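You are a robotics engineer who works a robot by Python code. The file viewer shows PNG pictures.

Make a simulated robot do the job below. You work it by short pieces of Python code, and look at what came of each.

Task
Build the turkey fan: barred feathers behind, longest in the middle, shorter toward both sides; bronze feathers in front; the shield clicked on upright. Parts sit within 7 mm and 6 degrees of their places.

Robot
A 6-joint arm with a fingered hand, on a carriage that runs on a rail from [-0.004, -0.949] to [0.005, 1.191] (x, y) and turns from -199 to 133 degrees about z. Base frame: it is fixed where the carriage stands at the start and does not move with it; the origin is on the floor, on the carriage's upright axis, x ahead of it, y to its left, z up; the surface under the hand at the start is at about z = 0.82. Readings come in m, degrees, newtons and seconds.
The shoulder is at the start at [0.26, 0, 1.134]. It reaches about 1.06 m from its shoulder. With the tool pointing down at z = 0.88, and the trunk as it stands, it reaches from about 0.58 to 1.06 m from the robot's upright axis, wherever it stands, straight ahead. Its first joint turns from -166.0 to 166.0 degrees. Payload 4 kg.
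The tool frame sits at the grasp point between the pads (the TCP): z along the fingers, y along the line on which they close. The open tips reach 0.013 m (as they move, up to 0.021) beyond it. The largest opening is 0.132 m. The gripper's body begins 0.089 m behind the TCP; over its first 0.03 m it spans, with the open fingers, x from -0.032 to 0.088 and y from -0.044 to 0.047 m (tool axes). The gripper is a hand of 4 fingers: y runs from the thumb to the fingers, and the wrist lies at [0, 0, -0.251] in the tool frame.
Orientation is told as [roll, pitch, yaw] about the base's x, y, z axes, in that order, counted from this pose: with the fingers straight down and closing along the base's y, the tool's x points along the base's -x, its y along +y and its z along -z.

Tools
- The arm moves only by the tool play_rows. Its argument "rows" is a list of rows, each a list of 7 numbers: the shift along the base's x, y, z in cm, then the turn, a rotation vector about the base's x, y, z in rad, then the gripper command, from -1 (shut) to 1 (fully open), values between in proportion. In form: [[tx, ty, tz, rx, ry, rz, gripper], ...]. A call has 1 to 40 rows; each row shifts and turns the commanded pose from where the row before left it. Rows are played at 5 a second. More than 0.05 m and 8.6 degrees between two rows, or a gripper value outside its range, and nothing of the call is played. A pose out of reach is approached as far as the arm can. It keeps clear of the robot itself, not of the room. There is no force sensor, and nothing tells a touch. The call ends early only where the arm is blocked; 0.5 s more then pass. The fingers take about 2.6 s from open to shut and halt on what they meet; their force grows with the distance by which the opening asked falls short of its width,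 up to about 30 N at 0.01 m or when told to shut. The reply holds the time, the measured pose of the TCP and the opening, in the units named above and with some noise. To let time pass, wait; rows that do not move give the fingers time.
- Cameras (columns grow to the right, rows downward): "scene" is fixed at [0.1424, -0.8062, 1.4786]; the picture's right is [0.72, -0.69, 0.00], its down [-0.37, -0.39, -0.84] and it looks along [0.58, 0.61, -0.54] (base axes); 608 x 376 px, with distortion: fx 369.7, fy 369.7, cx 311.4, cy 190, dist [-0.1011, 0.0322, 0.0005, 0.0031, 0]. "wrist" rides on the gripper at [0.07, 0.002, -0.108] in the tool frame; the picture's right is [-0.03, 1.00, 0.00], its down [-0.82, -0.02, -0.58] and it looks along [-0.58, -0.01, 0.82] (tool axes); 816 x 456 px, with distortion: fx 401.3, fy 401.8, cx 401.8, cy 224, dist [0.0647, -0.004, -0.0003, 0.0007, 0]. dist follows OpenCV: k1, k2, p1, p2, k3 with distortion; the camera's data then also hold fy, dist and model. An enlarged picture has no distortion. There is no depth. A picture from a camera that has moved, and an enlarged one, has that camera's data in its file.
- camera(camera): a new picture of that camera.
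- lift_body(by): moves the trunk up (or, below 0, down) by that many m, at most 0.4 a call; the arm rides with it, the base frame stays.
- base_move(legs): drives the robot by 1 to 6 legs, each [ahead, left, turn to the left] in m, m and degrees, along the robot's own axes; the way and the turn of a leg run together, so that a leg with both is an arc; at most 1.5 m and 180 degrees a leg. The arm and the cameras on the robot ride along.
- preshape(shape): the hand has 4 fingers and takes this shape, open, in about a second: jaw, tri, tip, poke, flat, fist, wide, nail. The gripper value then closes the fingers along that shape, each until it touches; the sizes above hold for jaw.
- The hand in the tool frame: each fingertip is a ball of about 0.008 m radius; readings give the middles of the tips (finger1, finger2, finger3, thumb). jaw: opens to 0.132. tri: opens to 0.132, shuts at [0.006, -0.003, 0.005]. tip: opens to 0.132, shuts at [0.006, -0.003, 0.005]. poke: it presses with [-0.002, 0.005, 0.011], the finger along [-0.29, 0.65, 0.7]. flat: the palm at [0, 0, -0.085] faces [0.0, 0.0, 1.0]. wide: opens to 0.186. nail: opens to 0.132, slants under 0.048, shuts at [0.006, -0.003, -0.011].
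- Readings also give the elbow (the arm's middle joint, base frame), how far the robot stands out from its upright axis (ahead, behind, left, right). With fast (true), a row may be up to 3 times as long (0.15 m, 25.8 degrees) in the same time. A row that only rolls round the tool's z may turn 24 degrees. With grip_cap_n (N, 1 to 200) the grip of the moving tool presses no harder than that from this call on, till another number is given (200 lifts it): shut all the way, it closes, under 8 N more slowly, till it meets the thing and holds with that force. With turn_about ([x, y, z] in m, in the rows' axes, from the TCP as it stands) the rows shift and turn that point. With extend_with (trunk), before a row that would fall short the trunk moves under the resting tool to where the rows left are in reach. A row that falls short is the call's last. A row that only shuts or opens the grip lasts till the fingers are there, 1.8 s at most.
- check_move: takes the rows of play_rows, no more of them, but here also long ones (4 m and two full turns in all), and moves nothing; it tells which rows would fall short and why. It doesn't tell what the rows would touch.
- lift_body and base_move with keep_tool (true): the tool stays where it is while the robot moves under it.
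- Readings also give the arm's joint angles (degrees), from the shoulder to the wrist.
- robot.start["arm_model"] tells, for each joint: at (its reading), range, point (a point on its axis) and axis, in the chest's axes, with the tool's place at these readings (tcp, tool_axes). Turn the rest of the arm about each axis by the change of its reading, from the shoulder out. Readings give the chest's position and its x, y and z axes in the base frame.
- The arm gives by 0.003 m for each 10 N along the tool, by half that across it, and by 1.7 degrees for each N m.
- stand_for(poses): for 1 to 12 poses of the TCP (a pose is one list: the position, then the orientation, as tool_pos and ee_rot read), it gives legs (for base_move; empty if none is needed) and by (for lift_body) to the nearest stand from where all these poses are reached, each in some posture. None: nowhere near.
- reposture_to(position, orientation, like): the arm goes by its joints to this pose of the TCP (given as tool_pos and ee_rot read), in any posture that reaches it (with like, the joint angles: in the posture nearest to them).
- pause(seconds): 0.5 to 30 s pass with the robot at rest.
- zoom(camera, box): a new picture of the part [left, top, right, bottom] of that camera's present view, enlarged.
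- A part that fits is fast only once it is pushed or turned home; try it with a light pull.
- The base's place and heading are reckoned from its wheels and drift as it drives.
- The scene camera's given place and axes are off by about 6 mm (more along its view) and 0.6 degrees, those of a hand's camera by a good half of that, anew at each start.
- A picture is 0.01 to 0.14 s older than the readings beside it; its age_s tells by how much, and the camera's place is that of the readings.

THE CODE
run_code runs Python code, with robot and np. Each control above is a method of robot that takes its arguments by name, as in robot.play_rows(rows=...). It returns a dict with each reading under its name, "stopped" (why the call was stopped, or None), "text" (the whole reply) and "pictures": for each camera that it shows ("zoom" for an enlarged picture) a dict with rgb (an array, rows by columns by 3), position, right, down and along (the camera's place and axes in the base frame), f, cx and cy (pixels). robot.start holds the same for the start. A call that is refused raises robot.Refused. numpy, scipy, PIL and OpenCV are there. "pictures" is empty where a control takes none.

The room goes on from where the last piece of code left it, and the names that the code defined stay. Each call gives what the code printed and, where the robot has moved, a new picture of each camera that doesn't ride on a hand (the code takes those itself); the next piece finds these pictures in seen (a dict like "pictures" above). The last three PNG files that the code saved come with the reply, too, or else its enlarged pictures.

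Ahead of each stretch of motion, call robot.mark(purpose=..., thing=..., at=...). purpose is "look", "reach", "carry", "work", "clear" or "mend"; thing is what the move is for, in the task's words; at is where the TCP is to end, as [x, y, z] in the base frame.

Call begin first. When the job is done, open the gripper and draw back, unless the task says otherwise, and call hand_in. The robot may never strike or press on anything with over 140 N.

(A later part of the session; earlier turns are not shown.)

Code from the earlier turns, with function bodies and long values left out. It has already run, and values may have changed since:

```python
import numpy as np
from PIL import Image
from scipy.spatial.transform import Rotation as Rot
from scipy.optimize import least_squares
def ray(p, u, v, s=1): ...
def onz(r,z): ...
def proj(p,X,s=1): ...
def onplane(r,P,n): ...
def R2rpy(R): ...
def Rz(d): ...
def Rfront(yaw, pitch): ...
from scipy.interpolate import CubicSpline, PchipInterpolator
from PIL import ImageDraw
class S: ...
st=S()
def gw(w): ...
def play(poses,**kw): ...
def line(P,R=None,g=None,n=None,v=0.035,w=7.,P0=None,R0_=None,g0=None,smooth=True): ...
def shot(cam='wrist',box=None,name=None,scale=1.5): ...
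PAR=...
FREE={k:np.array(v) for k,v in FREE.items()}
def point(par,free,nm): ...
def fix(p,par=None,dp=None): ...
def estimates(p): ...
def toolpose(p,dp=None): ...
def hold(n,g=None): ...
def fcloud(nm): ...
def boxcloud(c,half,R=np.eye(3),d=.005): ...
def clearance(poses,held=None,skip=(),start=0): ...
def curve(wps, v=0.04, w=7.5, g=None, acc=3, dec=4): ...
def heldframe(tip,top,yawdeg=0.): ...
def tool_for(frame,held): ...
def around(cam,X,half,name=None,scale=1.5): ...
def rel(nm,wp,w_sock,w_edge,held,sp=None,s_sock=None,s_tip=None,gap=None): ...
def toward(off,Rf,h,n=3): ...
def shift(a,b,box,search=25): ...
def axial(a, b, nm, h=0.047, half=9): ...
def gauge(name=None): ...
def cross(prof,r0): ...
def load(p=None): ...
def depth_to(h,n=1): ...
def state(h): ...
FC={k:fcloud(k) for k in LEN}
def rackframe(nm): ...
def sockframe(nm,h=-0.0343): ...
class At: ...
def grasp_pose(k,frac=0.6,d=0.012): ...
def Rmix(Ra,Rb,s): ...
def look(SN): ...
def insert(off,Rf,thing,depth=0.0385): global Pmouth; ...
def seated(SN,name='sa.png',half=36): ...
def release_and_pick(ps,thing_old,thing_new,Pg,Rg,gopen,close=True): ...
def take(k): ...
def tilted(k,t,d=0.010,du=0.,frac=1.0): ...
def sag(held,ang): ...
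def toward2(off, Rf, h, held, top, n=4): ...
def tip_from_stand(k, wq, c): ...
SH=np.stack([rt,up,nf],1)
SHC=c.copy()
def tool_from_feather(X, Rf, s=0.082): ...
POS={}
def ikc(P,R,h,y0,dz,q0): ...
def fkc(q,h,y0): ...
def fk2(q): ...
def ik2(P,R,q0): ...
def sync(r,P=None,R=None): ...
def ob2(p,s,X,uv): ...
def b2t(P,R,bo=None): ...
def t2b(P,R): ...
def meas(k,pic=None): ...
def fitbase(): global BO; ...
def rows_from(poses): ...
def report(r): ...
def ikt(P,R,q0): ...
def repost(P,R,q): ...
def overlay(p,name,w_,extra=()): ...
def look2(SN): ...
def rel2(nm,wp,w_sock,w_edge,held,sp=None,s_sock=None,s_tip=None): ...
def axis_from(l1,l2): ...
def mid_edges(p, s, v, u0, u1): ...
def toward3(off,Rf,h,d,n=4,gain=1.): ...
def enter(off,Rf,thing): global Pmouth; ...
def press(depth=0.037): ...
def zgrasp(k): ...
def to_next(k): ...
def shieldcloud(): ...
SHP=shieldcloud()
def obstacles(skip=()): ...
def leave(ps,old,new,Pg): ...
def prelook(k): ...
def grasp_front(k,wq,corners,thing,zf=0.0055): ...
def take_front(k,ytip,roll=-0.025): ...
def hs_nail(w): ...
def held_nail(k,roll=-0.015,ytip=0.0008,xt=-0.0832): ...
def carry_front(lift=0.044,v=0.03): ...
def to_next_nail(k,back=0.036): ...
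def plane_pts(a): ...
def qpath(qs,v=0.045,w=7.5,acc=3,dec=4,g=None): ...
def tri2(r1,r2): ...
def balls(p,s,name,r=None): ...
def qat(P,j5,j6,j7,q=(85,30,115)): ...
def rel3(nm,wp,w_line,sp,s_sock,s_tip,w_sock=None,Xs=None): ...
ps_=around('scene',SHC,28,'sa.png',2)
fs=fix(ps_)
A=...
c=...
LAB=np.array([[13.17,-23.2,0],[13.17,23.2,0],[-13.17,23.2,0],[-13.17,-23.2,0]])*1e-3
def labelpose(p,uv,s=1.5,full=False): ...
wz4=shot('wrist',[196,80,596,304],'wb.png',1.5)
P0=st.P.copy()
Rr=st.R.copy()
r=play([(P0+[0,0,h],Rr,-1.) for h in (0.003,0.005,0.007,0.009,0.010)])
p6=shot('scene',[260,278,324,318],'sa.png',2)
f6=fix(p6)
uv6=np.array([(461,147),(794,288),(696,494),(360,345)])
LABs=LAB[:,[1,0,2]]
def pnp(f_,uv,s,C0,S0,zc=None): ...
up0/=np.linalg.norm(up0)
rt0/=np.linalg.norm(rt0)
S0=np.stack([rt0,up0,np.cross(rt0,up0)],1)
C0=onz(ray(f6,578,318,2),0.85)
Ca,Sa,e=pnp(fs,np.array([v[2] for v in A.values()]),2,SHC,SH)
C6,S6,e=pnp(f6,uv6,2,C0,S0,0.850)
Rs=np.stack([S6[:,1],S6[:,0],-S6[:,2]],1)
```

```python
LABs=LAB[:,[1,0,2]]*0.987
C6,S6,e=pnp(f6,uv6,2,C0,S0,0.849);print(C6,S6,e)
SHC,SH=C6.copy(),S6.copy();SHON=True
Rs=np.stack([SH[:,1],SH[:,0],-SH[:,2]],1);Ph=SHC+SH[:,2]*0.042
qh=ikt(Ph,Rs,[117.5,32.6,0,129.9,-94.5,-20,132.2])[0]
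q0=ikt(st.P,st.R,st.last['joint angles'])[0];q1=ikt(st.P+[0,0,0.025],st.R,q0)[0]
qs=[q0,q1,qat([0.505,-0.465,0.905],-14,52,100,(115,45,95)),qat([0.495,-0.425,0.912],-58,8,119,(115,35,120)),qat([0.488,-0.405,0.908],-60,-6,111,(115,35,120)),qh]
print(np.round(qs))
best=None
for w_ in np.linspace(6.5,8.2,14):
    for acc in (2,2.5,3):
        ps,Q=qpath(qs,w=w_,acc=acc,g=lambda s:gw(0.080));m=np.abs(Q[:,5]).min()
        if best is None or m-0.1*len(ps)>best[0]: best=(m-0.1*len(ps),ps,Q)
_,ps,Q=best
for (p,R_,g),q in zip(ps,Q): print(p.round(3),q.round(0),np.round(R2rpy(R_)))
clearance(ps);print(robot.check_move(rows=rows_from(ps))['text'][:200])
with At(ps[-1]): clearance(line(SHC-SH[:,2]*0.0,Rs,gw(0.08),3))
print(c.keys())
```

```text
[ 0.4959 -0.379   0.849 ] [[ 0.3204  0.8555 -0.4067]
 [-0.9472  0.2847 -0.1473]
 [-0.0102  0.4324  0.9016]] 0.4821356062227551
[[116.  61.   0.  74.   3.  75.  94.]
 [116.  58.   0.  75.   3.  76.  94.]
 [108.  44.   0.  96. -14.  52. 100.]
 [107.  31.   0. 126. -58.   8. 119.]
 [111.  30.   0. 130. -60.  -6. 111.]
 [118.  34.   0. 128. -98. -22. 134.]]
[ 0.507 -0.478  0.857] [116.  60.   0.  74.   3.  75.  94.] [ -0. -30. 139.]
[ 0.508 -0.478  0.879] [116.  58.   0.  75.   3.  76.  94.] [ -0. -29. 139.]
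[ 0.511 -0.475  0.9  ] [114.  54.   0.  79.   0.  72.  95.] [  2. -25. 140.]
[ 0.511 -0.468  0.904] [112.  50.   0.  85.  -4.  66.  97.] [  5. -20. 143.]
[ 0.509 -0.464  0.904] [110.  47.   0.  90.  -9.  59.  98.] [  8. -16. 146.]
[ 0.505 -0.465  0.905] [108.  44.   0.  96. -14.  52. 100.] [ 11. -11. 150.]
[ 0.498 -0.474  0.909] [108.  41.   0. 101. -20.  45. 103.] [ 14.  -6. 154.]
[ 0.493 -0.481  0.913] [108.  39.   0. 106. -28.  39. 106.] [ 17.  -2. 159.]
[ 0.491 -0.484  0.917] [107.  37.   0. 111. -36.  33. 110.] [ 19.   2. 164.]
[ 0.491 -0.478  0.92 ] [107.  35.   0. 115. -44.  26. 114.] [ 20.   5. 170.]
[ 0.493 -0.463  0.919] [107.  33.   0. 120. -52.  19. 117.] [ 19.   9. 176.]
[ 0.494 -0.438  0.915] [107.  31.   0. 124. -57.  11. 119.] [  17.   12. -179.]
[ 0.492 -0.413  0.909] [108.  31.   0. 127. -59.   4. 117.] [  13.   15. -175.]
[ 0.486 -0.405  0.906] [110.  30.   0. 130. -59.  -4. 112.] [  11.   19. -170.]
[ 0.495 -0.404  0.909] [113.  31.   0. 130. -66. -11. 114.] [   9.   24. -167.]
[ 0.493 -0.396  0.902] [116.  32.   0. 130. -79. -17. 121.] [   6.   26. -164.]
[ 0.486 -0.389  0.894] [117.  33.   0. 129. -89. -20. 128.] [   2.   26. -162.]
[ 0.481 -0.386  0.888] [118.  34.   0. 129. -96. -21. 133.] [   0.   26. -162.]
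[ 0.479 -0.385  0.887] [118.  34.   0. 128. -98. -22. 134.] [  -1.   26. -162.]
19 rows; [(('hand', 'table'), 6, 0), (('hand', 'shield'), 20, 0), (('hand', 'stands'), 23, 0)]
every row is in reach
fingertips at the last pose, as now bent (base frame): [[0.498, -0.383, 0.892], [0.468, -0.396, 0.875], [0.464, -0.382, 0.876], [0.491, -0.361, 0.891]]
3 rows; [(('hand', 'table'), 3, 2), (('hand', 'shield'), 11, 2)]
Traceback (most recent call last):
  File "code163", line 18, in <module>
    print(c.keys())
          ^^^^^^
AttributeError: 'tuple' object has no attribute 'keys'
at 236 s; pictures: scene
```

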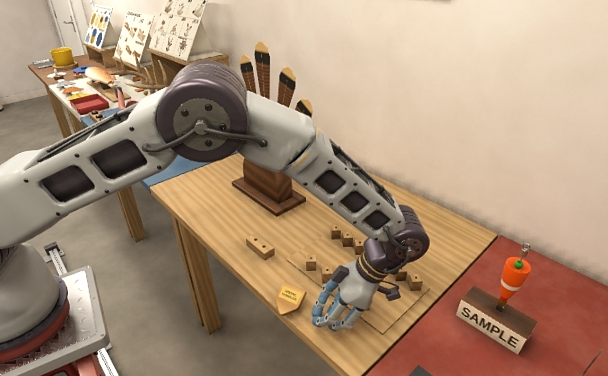

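```python
def wpath(qs,v=0.045,w=7.5,acc=3,dec=4,g=None):
    # TCP runs on a smooth curve through the waypoints, the wrist joints on theirs
    qs=np.array(qs,float);F=lambda q:b2t(*fk2(q));Fs=[F(q) for q in qs]
    d=[max(np.linalg.norm(Fs[i+1][0]-Fs[i][0])/v,np.degrees(Rot.from_matrix(Fs[i+1][1]@Fs[i][1].T).magnitude())/w) for i in range(len(qs)-1)]
    t=np.r_[0,np.cumsum(d)];cq=PchipInterpolator(t,qs);cp=PchipInterpolator(t,np.array([f[0] for f in Fs]))
    tt=np.unique(np.r_[np.linspace(0,t[-1],40)]);QQ=[]
    for x in tt:
        q=cq(x);QQ.append(qat(cp(x),q[4],q[5],q[6],(q[0],q[1],q[3])))
    return np.array(QQ)
def bestpath(qs,ws=np.linspace(6.5,8.2,10),**kw):
    QQ=wpath(qs);best=None
    for w_ in ws:
        for acc in (2,2.5,3):
            ps,Q=qpath(QQ,w=w_,acc=acc,**kw);m=min(np.abs(Q[:,5]).min(),4)
            if best is None or m-0.1*len(ps)>best[0]: best=(m-0.1*len(ps),ps,Q)
    return best[1:]
qs=[q0,q1,qat([0.503,-0.46,0.903],-14,52,100,(115,45,95)),qat([0.491,-0.418,0.912],-58,8,116,(115,35,120)),qat([0.487,-0.405,0.908],-60,-6,111,(115,35,120)),qh]
ps,Q=bestpath(qs,g=lambda s:-1. if s<0.11 else gw(0.080))
for (p,R_,g),q in zip(ps,Q): print(p.round(3),q.round(0),np.round(R2rpy(R_)))
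clearance(ps,start=1);chk=robot.check_move(rows=rows_from(ps))['text'];print(chk[:40])
if chk.startswith('every row') and np.abs(Q[:,5]).min()>2.5:
    robot.mark(purpose='mend',thing='shield',at=SHC.tolist())
    r=play(ps);print(r['fingertips'],r['width'])
    wz=shot('wrist',[216,40,576,242],'wb.png',1.5);wf=shot('wrist',None,'wa.png',1.5)
    sh=around('scene',SHC+[0,0,0.015],45,'sa.png',2)
```

```text
[ 0.507 -0.477  0.857] [116.  60.   0.  74.   3.  75.  94.] [ -0. -30. 139.]
[ 0.507 -0.478  0.878] [116.  58.   0.  75.   3.  76.  94.] [  0. -29. 139.]
[ 0.506 -0.474  0.89 ] [114.  54.   0.  80.  -0.  72.  96.] [  3. -25. 140.]
[ 0.505 -0.47   0.896] [112.  51.   0.  85.  -4.  66.  97.] [  6. -21. 142.]
[ 0.504 -0.466  0.9  ] [110.  48.   0.  90.  -8.  60.  98.] [  8. -16. 146.]
[ 0.503 -0.461  0.902] [108.  45.   0.  95. -13.  54. 100.] [ 11. -12. 150.]
[ 0.502 -0.457  0.905] [107.  42.   0. 100. -18.  48. 101.] [ 13.  -9. 154.]
[ 0.501 -0.452  0.906] [105.  40.   0. 104. -24.  43. 104.] [ 15.  -6. 159.]
[ 0.5   -0.447  0.908] [104.  39.   0. 108. -30.  38. 106.] [ 18.  -3. 164.]
[ 0.498 -0.442  0.909] [103.  37.   0. 113. -37.  32. 109.] [ 19.  -1. 170.]
[ 0.496 -0.436  0.91 ] [103.  35.   0. 117. -44.  27. 111.] [ 20.   2. 176.]
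[ 0.494 -0.429  0.911] [103.  33.   0. 121. -51.  20. 114.] [  19.    6. -179.]
[ 0.492 -0.422  0.912] [105.  31.   0. 125. -57.  12. 116.] [  17.   10. -175.]
[ 0.49  -0.414  0.911] [108.  30.   0. 128. -59.   4. 115.] [  14.   15. -173.]
[ 0.488 -0.407  0.909] [111.  30.   0. 130. -60.  -4. 111.] [  11.   19. -170.]
[ 0.485 -0.398  0.903] [114.  31.   0. 132. -67. -12. 114.] [   8.   24. -168.]
[ 0.482 -0.392  0.896] [116.  32.   0. 131. -79. -17. 122.] [   4.   26. -165.]
[ 0.48  -0.388  0.891] [117.  33.   0. 130. -89. -20. 129.] [   1.   26. -163.]
[ 0.479 -0.386  0.888] [118.  34.   0. 129. -96. -21. 133.] [  -0.   26. -162.]
[ 0.479 -0.385  0.887] [118.  34.   0. 128. -98. -22. 134.] [  -1.   26. -162.]
20 rows; [(('hand', 'table'), 18, 1), (('hand', 'shield'), 24, 9), (('hand', 'stands'), 32, 2)]
every row is in reach
fingertips at the 
t 240.6 stopped None cmd [ 0.479  -0.385   0.8865] err mm [0.9 0.  0.4] deg [ 0.06 -0.09  0.04] w 0.0791 q [118.0, 34.4, 0.0, 128.2, -97.7, -21.8, 134.4]
[[0.0174, 0.0481, 0.005], [-0.0178, 0.0476, 0.0066], [-0.0177, -0.047, 0.0062], [0.0185, -0.0484, 0.0063]] 0.0791
at 241 s; pictures: scene, wb.png, wa.png, sa.png
```

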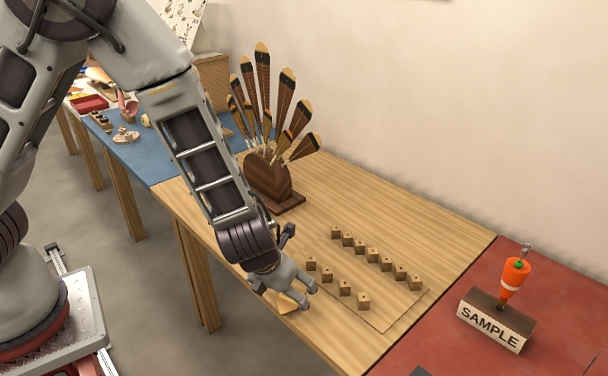

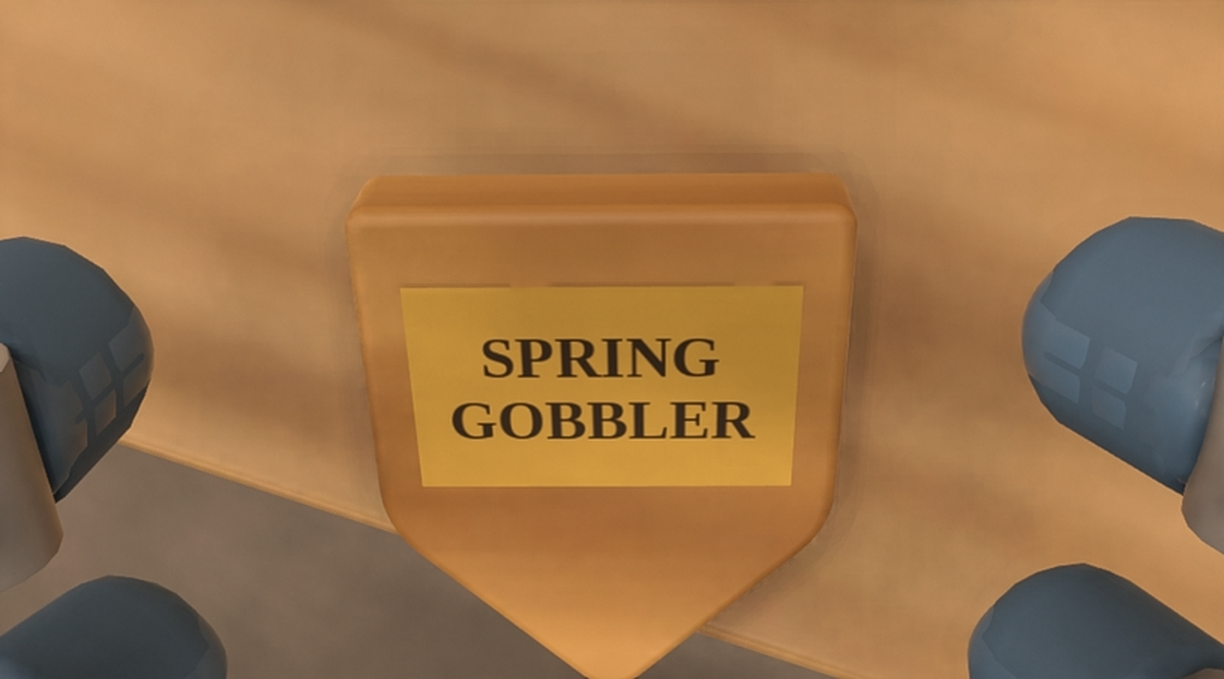

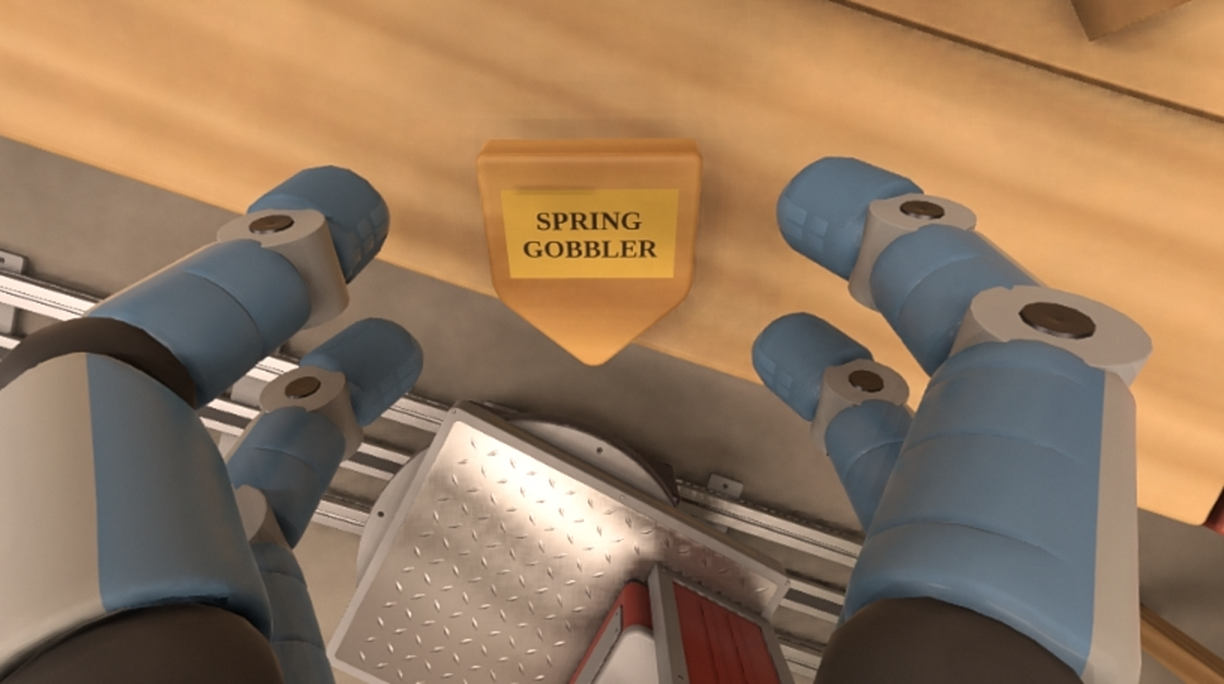

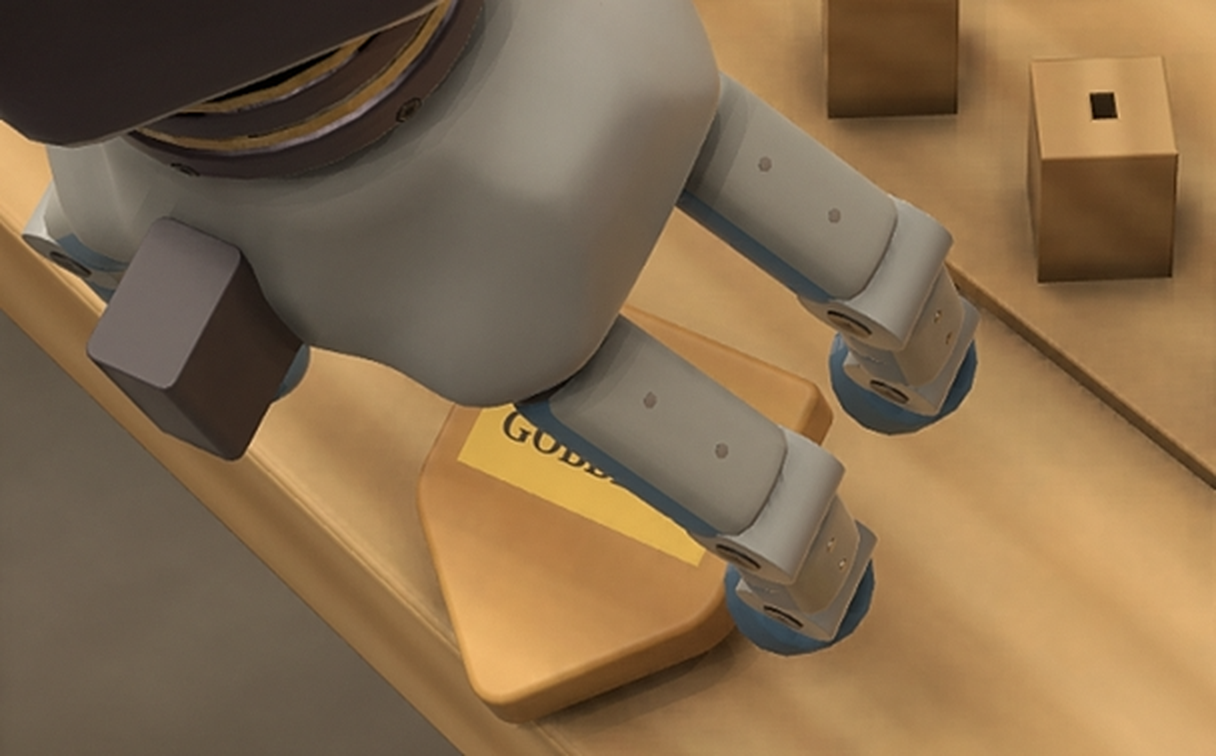

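```python
uvw=[(400,288),(805,285),(791,485),(422,486)]
x=labelpose(wz,uvw,full=True);P,R=toolpose(wz);fz=fix(wz)
Q=[]
for a,b in zip(uvw,uv6):
    X,e=tri2(ray(fz,*a,1.5),ray(f6,*b,2));Q.append(R.T@(X-P));print((Q[-1]*1e3).round(1),round(e*1e3,2))
print(np.mean(Q,0)*1e3)
balls(sh,2,'sb.png')
# outline and thickness from the scene picture
for nm,uv in [('TR front',(864,241)),('TL front',(464,72)),('point front',(405,685)),('shoulder R',(718,562)),('shoulder L',(303,385))]:
    print(nm,(SH.T@(onplane(ray(f6,*uv,2),SHC-SH[:,2]*0.0012,SH[:,2])-SHC)*1e3).round(1))
for nm,uv in [('side back edge',(860,350)),('side back edge',(770,535))]:
    print(nm,[(SH.T@(onplane(ray(f6,*uv,2),SHC+SH[:,0]*u,SH[:,0])-SHC)*1e3).round(1) for u in (0.028,0.029)])
```

```text
label in tool [-0.75  0.82 39.67 -0.23  0.34  0.35] rms 0.27
[ 11.9 -22.6  41.2] 0.15
[12.1 24.2 40. ] 0.91
[-14.2  24.   39.8] 0.56
[-14.2 -22.6  40.7] 0.02
[-1.0909  0.7314 40.4099]
TR front [27.8 21.5 -1.2]
TL front [-27.4  21.6  -1.2]
point front [  0.6 -45.6  -1.2]
shoulder R [ 28.5 -18.8  -1.2]
shoulder L [-27.6 -19.6  -1.2]
side back edge [array([ 28. ,  12.9, -16.6]), array([ 29. ,  12.3, -13.6])]
side back edge [array([ 28. , -11.1, -15.7]), array([ 29. , -11.7, -12.7])]
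at 241 s; pictures: sb.png
```

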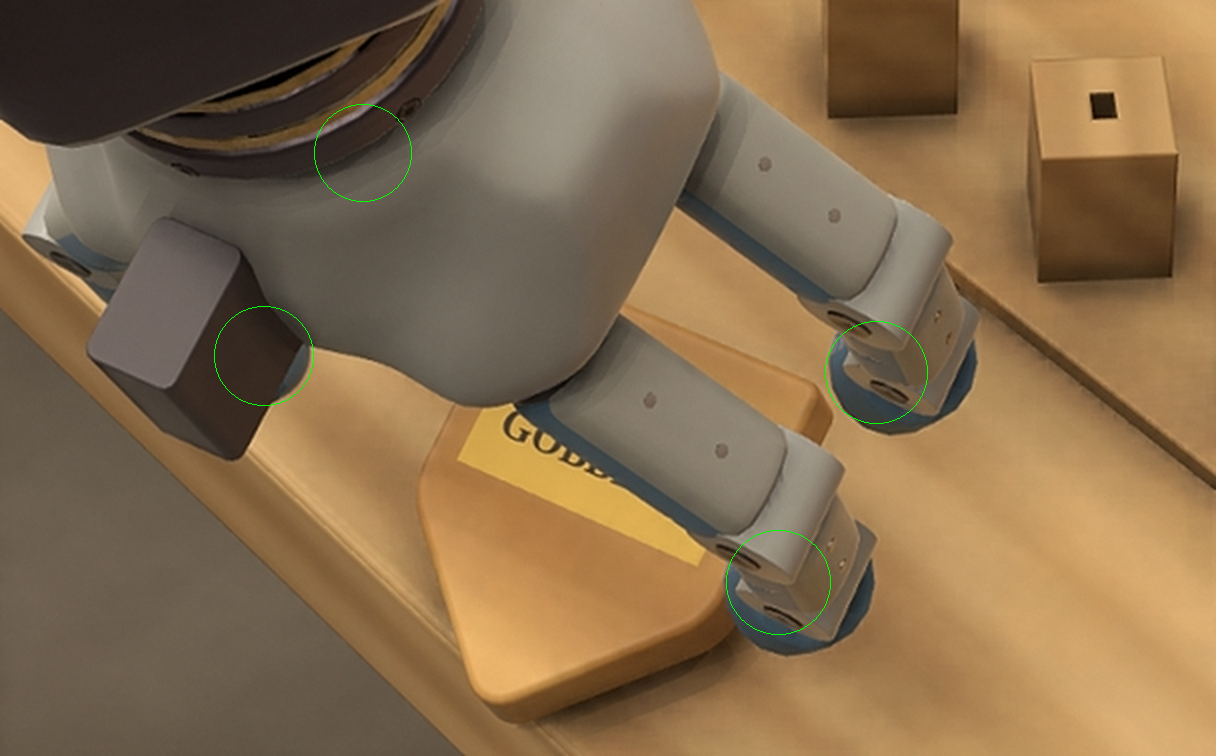

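```python
Pg=st.P+R@np.array([0.0001,0.0007,0.0405])
robot.mark(purpose='reach',thing='shield',at=Pg.tolist())
r=play(line(Pg,st.R.copy(),st.g,6));print(r['fingertips'],r['width'])
wz4=shot('wrist',[196,80,596,304],'wb.png',1.5)
sh=around('scene',SHC+[0,0,0.005],45,'sa.png',2)
```

```text
t 242.1 stopped None cmd [ 0.4958 -0.3796  0.8501] err mm [1.1 0.2 1.1] deg [ 0.07 -0.11 -0.05] w 0.0791 q [116.0, 39.9, 0.0, 126.0, -87.4, -21.1, 125.5]
[[0.0174, 0.0481, 0.005], [-0.0178, 0.0476, 0.0066], [-0.0177, -0.047, 0.0062], [0.0185, -0.0484, 0.0063]] 0.0791
at 242 s; pictures: scene, wb.png, sa.png
```

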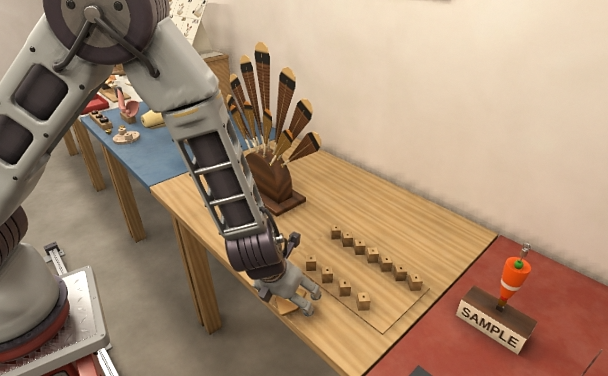

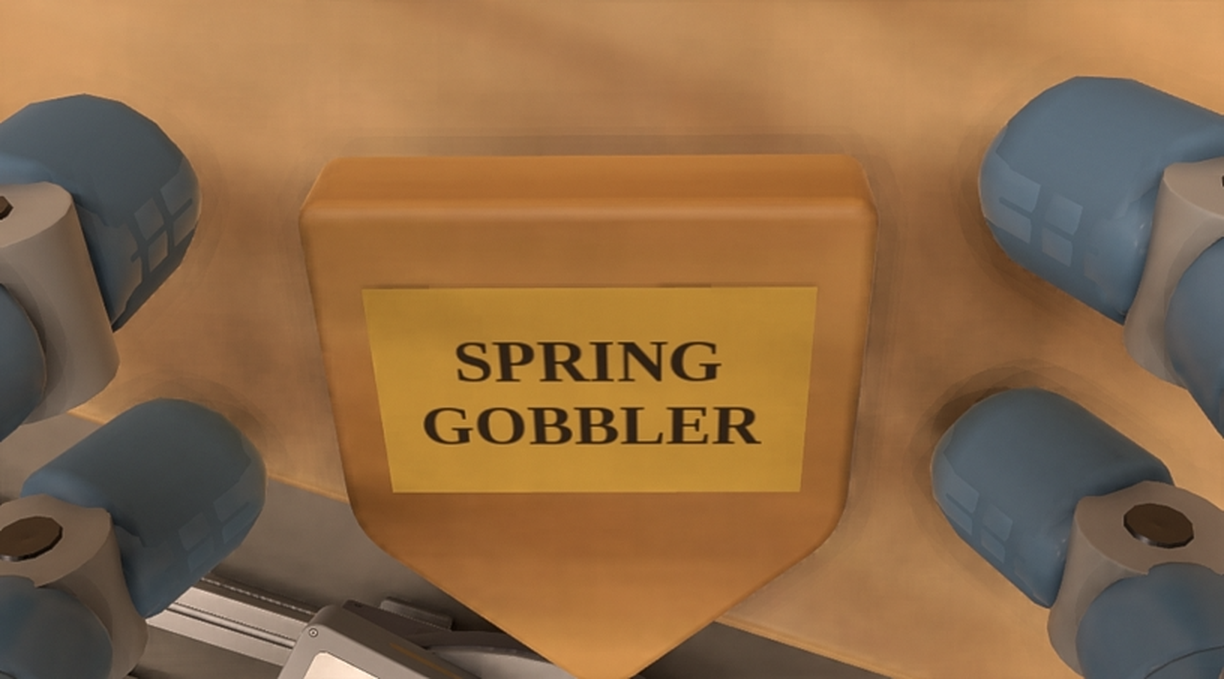

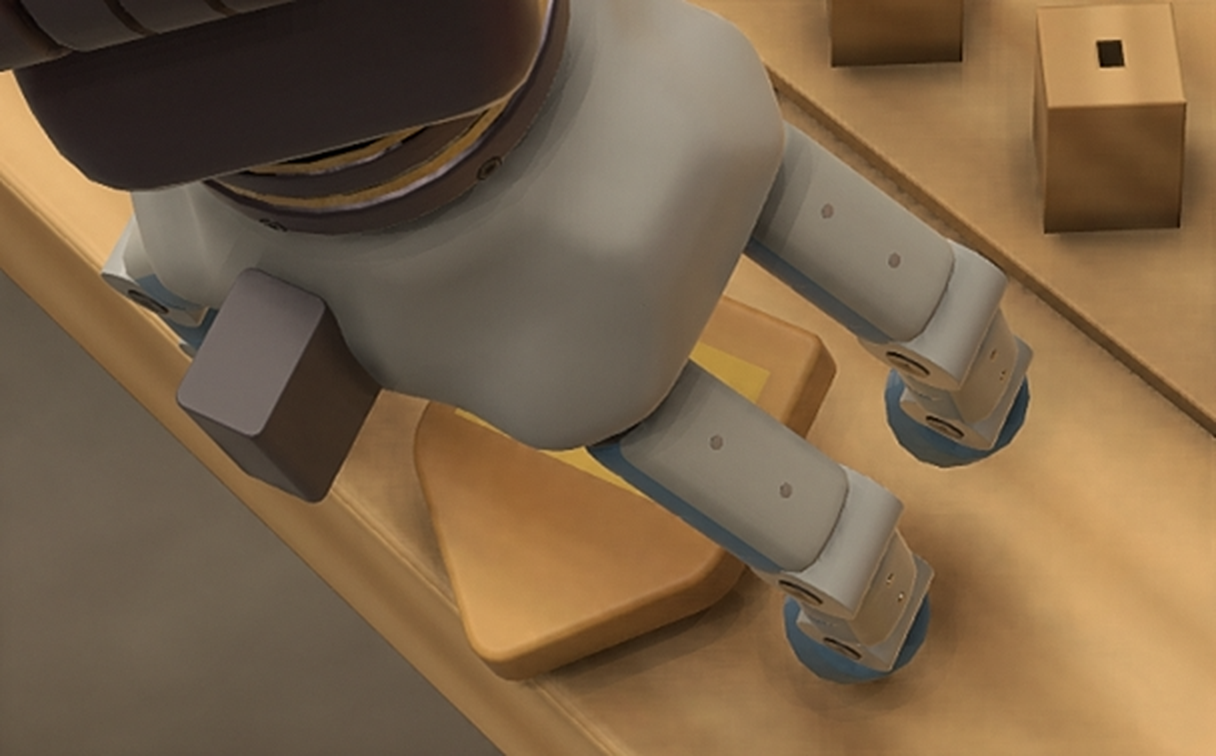

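```python
x=labelpose(wz4,[(362,289),(818,286),(800,491),(393,492)],full=True)
fz=fix(wz4);P,R=toolpose(wz4)
for nm,uv,z in [('top edge back',(590,155),None),('top edge front',(590,212),None)]:
    print(nm,(R.T@(onplane(ray(fz,*uv,1.5),P+R[:,0]*(x[0]*1e-3+0.0216),R[:,0])-P)*1e3).round(1))
for uv in [(299,215),(879,210),(349,495),(847,495),(360,525),(838,522)]:
    print(uv,(R.T@(onplane(ray(fz,*uv,1.5),P+R[:,2]*(x[2]*1e-3+0.0025),R[:,2])-P)*1e3).round(1))
balls(wz4,1.5,'wb.png')
```

```text
label in tool [-0.64  0.17  0.22 -0.4  -0.2   0.2 ] rms 0.24
top edge back [21.   0.2 14.1]
top edge front [21.   0.6  0.1]
(299, 215) [ 19.8 -28.7   2.7]
(879, 210) [19.5 29.3  2.7]
(349, 495) [-15.9 -28.9   2.7]
(847, 495) [-16.7  29.3   2.7]
(360, 525) [-20.5 -28.3   2.7]
(838, 522) [-20.8  28.6   2.7]
at 242 s; pictures: wb.png
```

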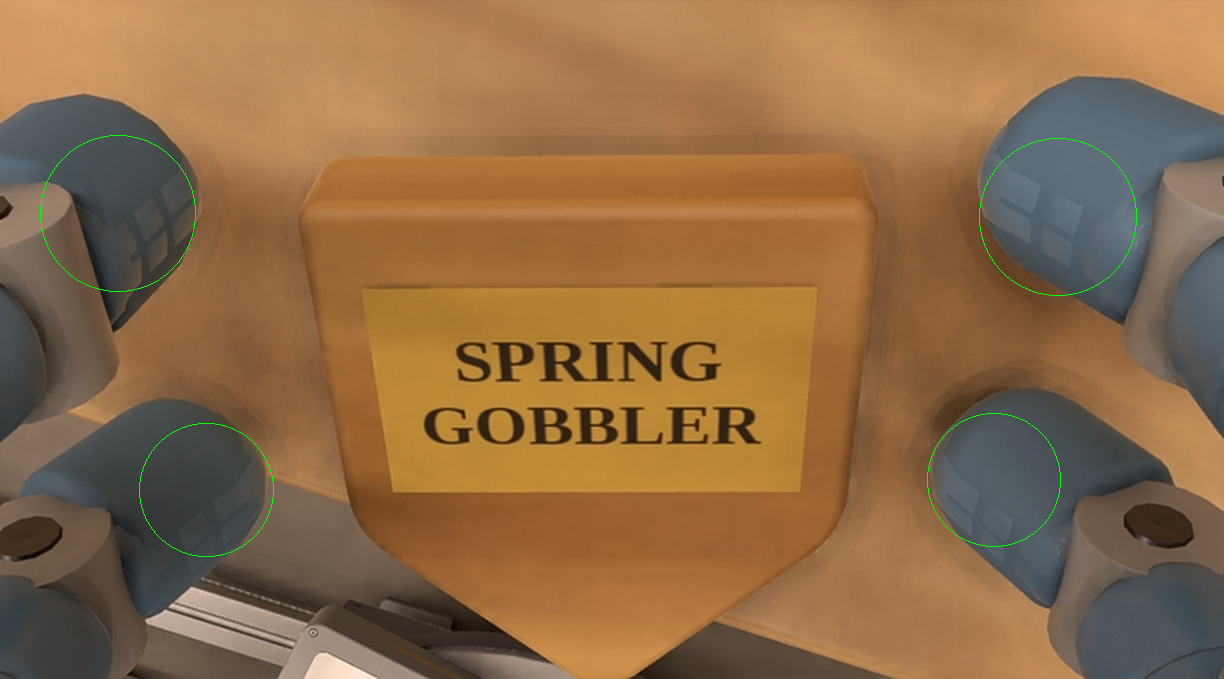

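```python
Pg=st.P+R@np.array([-0.0010,0.0001,0.0005]);Rr=st.R.copy()
r=play([(Pg,Rr,st.g),(Pg,Rr,-1.),(Pg,Rr,-1.),(Pg,Rr,-1.)],grip_cap_n=7);print(r['fingertips'],r['width'])
wz5=shot('wrist',[196,80,596,304],'wb.png',1.5)
sh=around('scene',SHC+[0,0,0.005],45,'sa.png',2)
```

```text
t 244.2 stopped None cmd [ 0.4952 -0.3799  0.8492] err mm [ 0.7 -0.5  0.5] deg [ 0.08 -0.06 -0.16] w 0.0532 q [116.2, 40.1, 0.0, 126.0, -87.1, -21.1, 125.1]
[[0.0178, 0.0345, 0.0051], [-0.0173, 0.0349, 0.0045], [-0.0189, -0.0338, 0.0049], [0.0181, -0.0336, 0.0054]] 0.0532
at 244 s; pictures: scene, wb.png, sa.png
```

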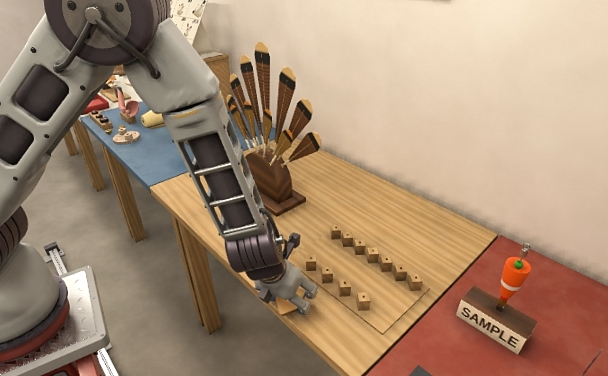

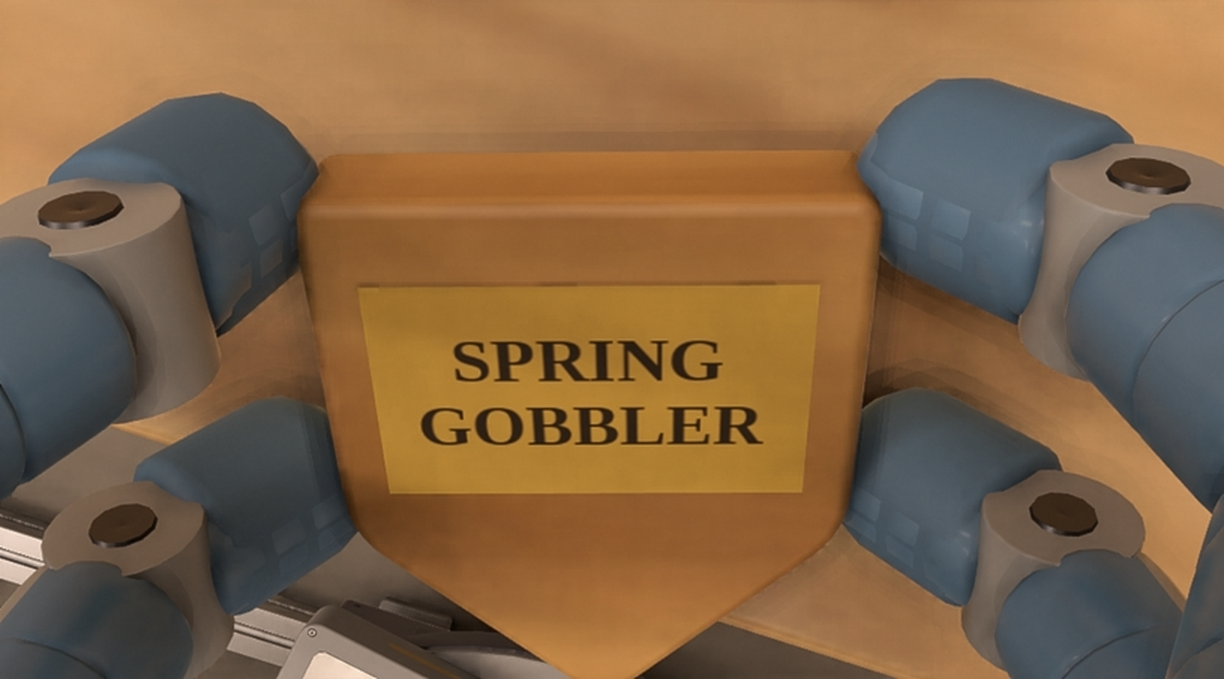

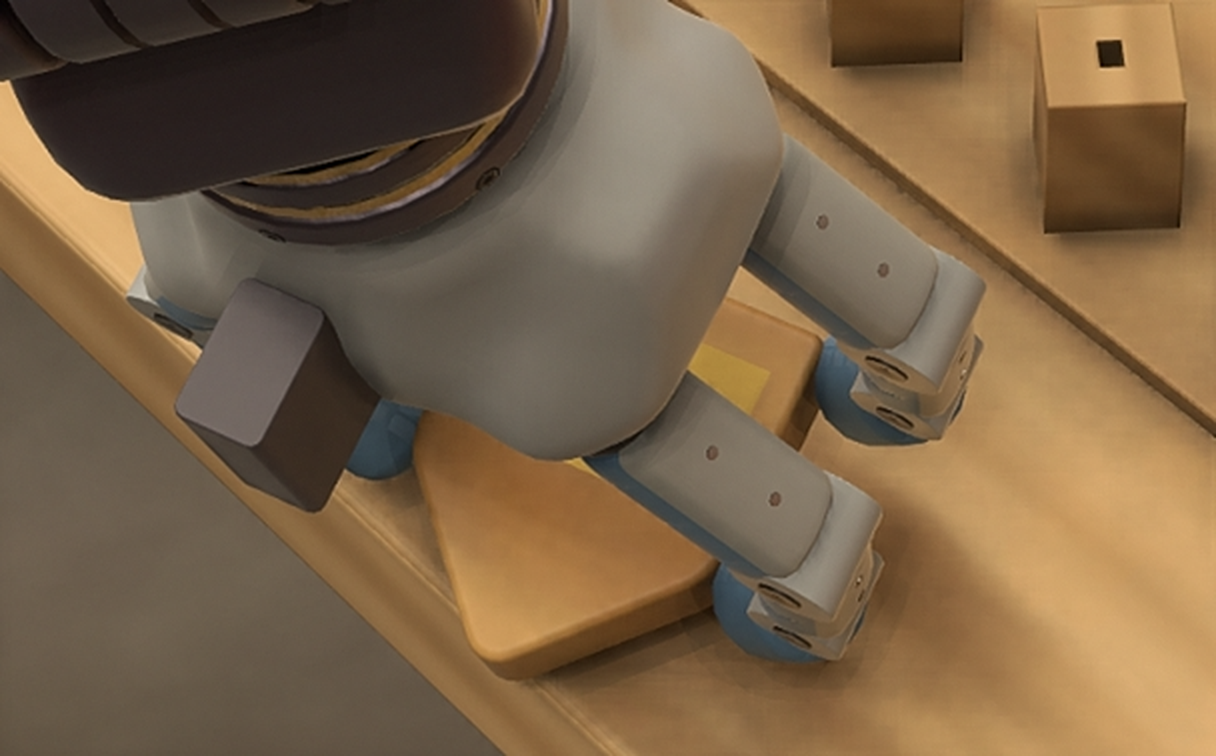

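```python
x5=labelpose(wz5,[(359,288),(821,284),(803,492),(389,493)],full=True)
robot.mark(purpose='carry',thing='shield',at=[0.693,0.0088,0.903])
P0=st.P.copy();Rr=st.R.copy()
r=play([(P0+[a,0,h],Rr,-1.) for a,h in ((0,0.002),(0.002,0.006),(0.006,0.010),(0.010,0.013))]);print(r['fingertips'],r['width'])
wz6=shot('wrist',[196,80,596,304],'wb.png',1.5)
sh=around('scene',SHC+[0,0,0.005],45,'sa.png',2)
print(shift(wz5,wz6,[280,180,520,340]))
```

```text
label in tool [ 0.39  0.23 -1.3  -0.14 -0.17  0.3 ] rms 0.75
t 245.5 stopped None cmd [ 0.5052 -0.3799  0.8622] err mm [ 0.2 -0.2  1.3] deg [ 0.05 -0.11 -0.14] w 0.0532 q [115.4, 38.6, 0.0, 125.0, -92.7, -20.9, 131.9]
[[0.0178, 0.0345, 0.0051], [-0.0173, 0.0349, 0.0045], [-0.0189, -0.0338, 0.0049], [0.0181, -0.0336, 0.0054]] 0.0532
(array([-0.1618, -0.1495], dtype=float32), 0.991354763507843)
at 245 s; pictures: scene, wb.png, sa.png
```

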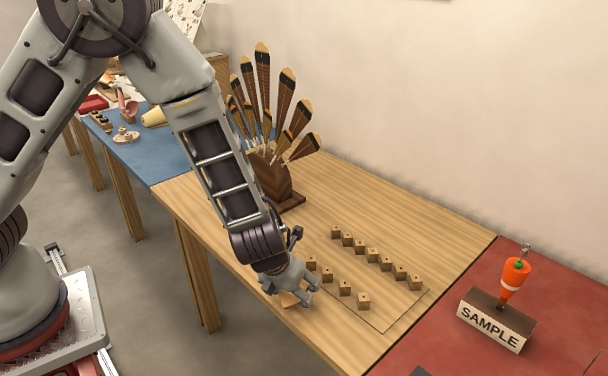

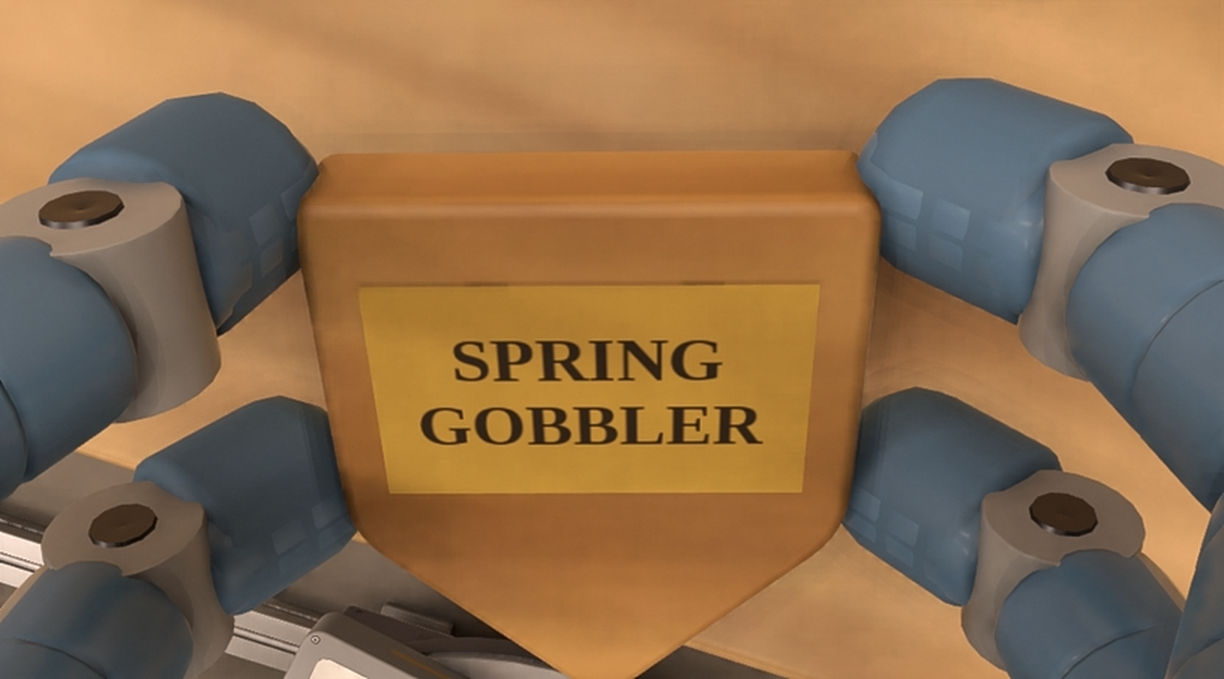

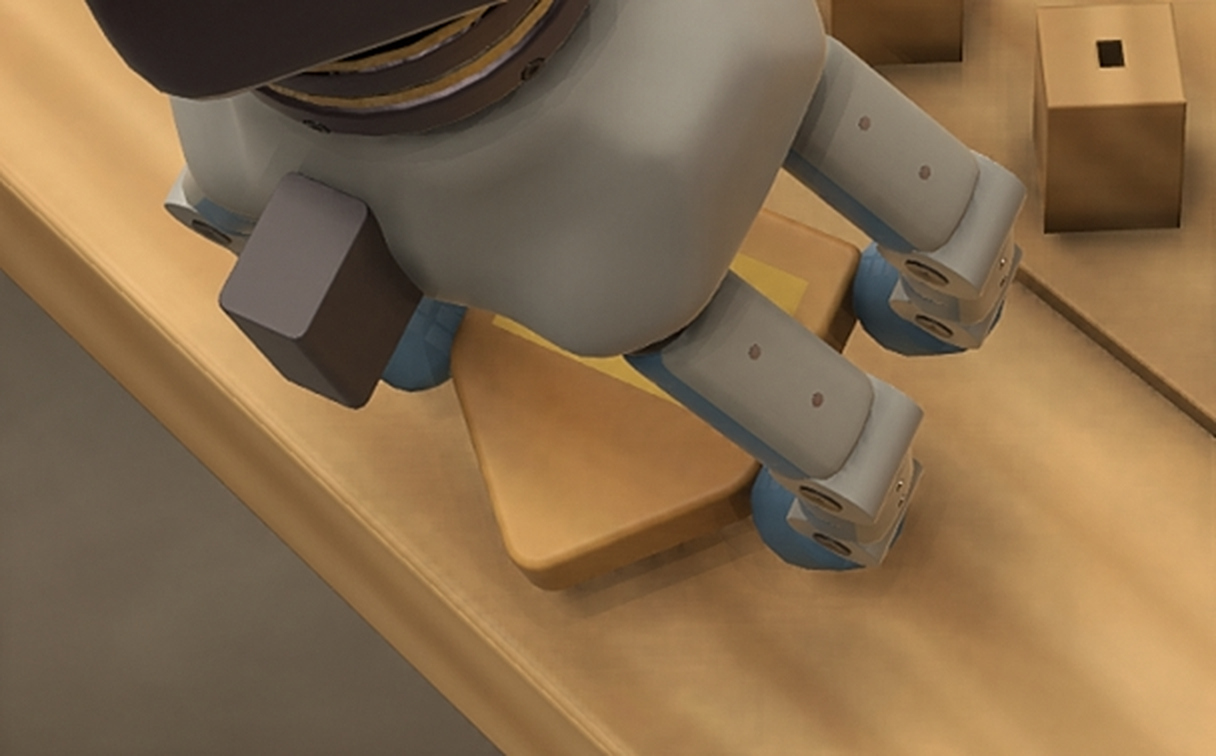

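```python
LABs=LAB[:,[1,0,2]]
Ca,Sa,e=pnp(fs,np.array([v[2] for v in A.values()]),2,np.array([0.5063,-0.4763,0.8446]),np.stack([POS['shpick'][1][:,1],POS['shpick'][1][:,0],-POS['shpick'][1][:,2]],1));print(Ca,e)
im=Image.fromarray(ps_['rgb']).crop((160,295,260,365)).resize((1200,840),Image.LANCZOS);dr=ImageDraw.Draw(im)
def pp(X): c=proj(fs,Ca+Sa@np.array(X)*1e-3,1)[0];return (c+0.5-[160,295])*12
for v,col in ((-9,(0,255,0)),):
    for n_ in (-22,-26,-29):
        dr.line([tuple(pp([18.1+3.5*np.cos(a),v+3.5*np.sin(a),n_])) for a in np.linspace(0,2*np.pi,30)],fill=col)
im.save('sa.png');print(pp([18.1,-8,-26])-pp([18.1,-9,-26]),pp([18.1,-9,-27])-pp([18.1,-9,-26]))
H0,H1=point(PAR,FREE,'H_0'),point(PAR,FREE,'H_1');Hc=0.5*(H0+H1)
print(Hc,sockframe('S_3')[1],Rfront(0,0))
for x_ in (0.60,0.62,0.68,0.693): print(x_,ikt(np.array([x_,0.0088,0.9035]),Rfront(0,0),[57,63,0,124,22,-96,87]))
```

```text
[ 0.5116 -0.4714  0.835 ] 0.2305177202520099
[52.6674 17.5779] [-31.2665  33.8019]
[0.7069 0.0087 0.8947] [[ 0.0027 -1.      0.    ]
 [ 1.      0.0027  0.    ]
 [ 0.      0.      1.    ]] [[ 0.  0.  1.]
 [ 0. -1.  0.]
 [ 1.  0.  0.]]
0.6 (array([  50.8,   64.7,    0. ,  129.2,   30. , -102. ,   96.9]), 0.0)
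0.62 (array([ 52.3,  64.4,   0. , 126.7,  28.2, -99.8,  95.2]), 0.0)
0.68 (array([ 56.1,  64.3,   0. , 118.5,  23.9, -92.6,  91.1]), 0.0)
0.693 (array([ 56.8,  64.4,   0. , 116.6,  23.2, -91. ,  90.4]), 0.0)
at 245 s; pictures: sa.png
```

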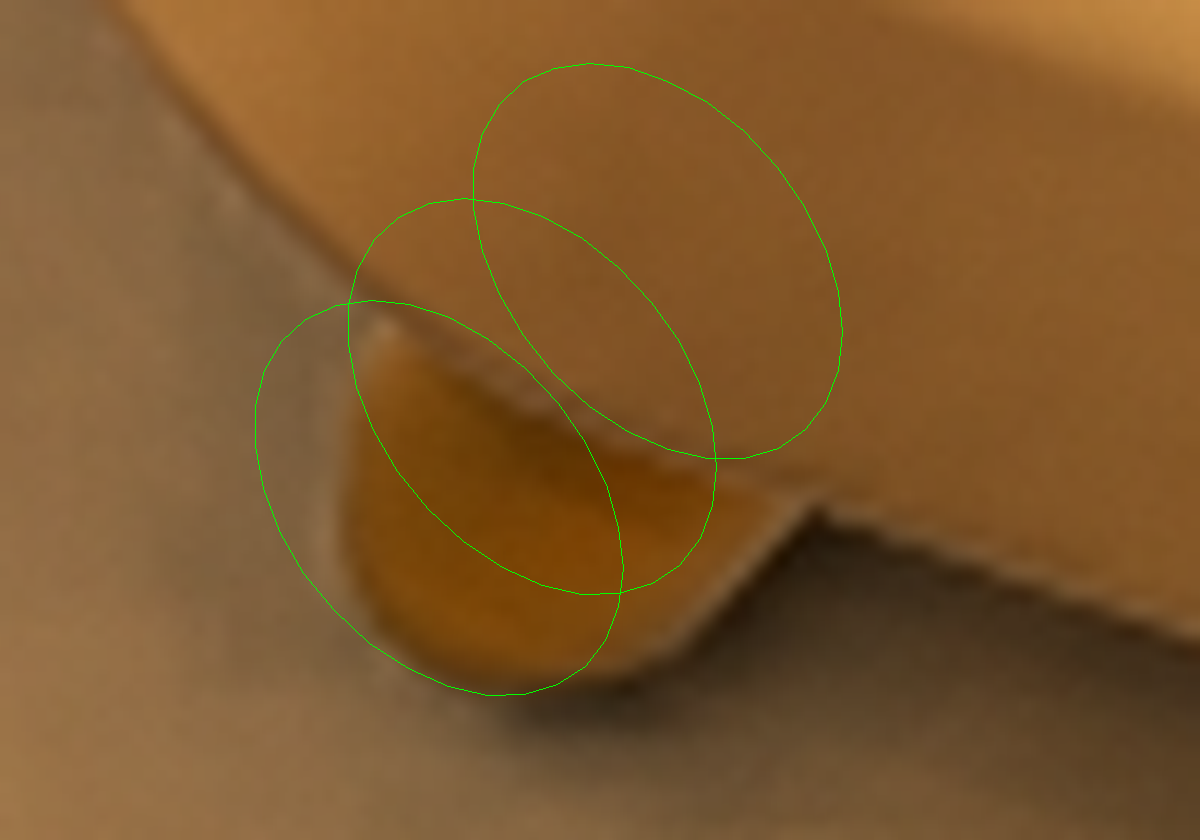

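```python
PEG=np.array([-0.0076,0.0002,0.0287]);SHON=False
Rt=Rz(-0.15)@Rfront(0,0)@Rz(-0.25)
Pv=Hc-Rt@PEG-Rt[:,2]*0.078;print(Pv)
qv=ikt(Pv,Rt,[51,65,0,129,30,-102,97])[0]
q0=ikt(st.P,st.R,st.last['joint angles'])[0]
Ra=st.R.copy()
wps=[(st.P+[0.012,0.012,0.04],Rmix(Ra,Rt,0.08)),(np.array([0.555,-0.27,0.945]),Rmix(Ra,Rt,0.4)),(np.array([0.585,-0.12,0.94]),Rmix(Ra,Rt,0.8)),(Pv+[-0.006,-0.035,0.012],Rmix(Ra,Rt,0.97)),(Pv,Rt)]
ps=curve(wps,v=0.035,w=6.5,acc=4,dec=5)
q=q0
for p,R_,g in ps:
    q=ikt(p,R_,q)[0];print(p.round(3),q.round(0))
FC['shield']=np.vstack([SHP[:,[1,0,2]]*[1,1,-1]+[0.0004,0.0002,-0.0013],[[-0.0076,y,z] for y in (-.018,.018) for z in (0.018,0.024,0.029)]])
heldS=('shield',np.zeros(3),np.eye(3))
clearance([(p,R_,gw(0.054)) for p,R_,g in ps],heldS,start=1);chk=robot.check_move(rows=rows_from(ps))['text'];print(chk[:100])
with At((Pv,Rt,gw(0.054))): clearance(line(Pv+Rt[:,2]*0.094,Rt,gw(0.054),5),heldS)
```

```text
[0.6002 0.0092 0.9023]
[ 0.506 -0.379  0.866] [115.  38.   0. 125. -93. -21. 132.]
[ 0.509 -0.377  0.878] [115.  37.   0. 126. -92. -22. 132.]
[ 0.515 -0.371  0.897] [115.  34.   0. 127. -88. -23. 129.]
[ 0.526 -0.353  0.917] [114.  32.   0. 130. -75. -26. 119.]
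[ 0.537 -0.326  0.932] [111.  31.   0. 134. -60. -31. 108.]
[ 0.547 -0.296  0.942] [107.  31.   0. 138. -47. -38.  98.]
[ 0.557 -0.264  0.945] [103.  33.   0. 141. -35. -47.  91.]
[ 0.564 -0.232  0.945] [ 98.  36.   0. 144. -26. -58.  87.]
[ 0.572 -0.2    0.944] [ 92.  40.   0. 145. -17. -70.  85.]
[ 0.578 -0.167  0.943] [ 85.  45.   0. 145.  -9. -80.  86.]
[ 0.583 -0.134  0.941] [ 78.  49.   0. 144.  -1. -89.  88.]
[ 0.587 -0.101  0.938] [ 70.  53.   0. 142.   7. -95.  90.]
[ 0.59  -0.069  0.929] [  64.   58.    0.  139.   15. -100.   93.]
[ 0.592 -0.041  0.919] [  58.   61.    0.  136.   22. -102.   95.]
[ 0.595 -0.019  0.912] [  55.   63.    0.  133.   26. -103.   96.]
[ 0.598 -0.003  0.907] [  52.   64.    0.  131.   28. -102.   97.]
[0.6   0.006 0.903] [  51.   65.    0.  129.   30. -102.   97.]
[0.6   0.009 0.902] [  51.   65.    0.  129.   30. -102.   97.]
18 rows; [(('held', 'table'), 13, 1), (('hand', 'table'), 21, 17)]
every row is in reach
fingertips at the last pose, as now bent (base frame): [[0.605, -0.026, 0.922]
5 rows; [(('hand', 'mount'), 0, 4), (('held', 'mount'), 0, 4), (('hand', 'Z1'), 13, 4), (('hand', 'Z0'), 13, 4), (('held', 'Z0'), 13, 4), (('held', 'Z1'), 13, 4), (('hand', 'table'), 17, 3), (('held', 'Z3'), 17, 4), (('held', 'Z2'), 17, 4), (('hand', 'Z3'), 24, 4), (('hand', 'Z2'), 25, 4), (('held', 'table'), 31, 2)]
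at 245 s; pictures: scene
```

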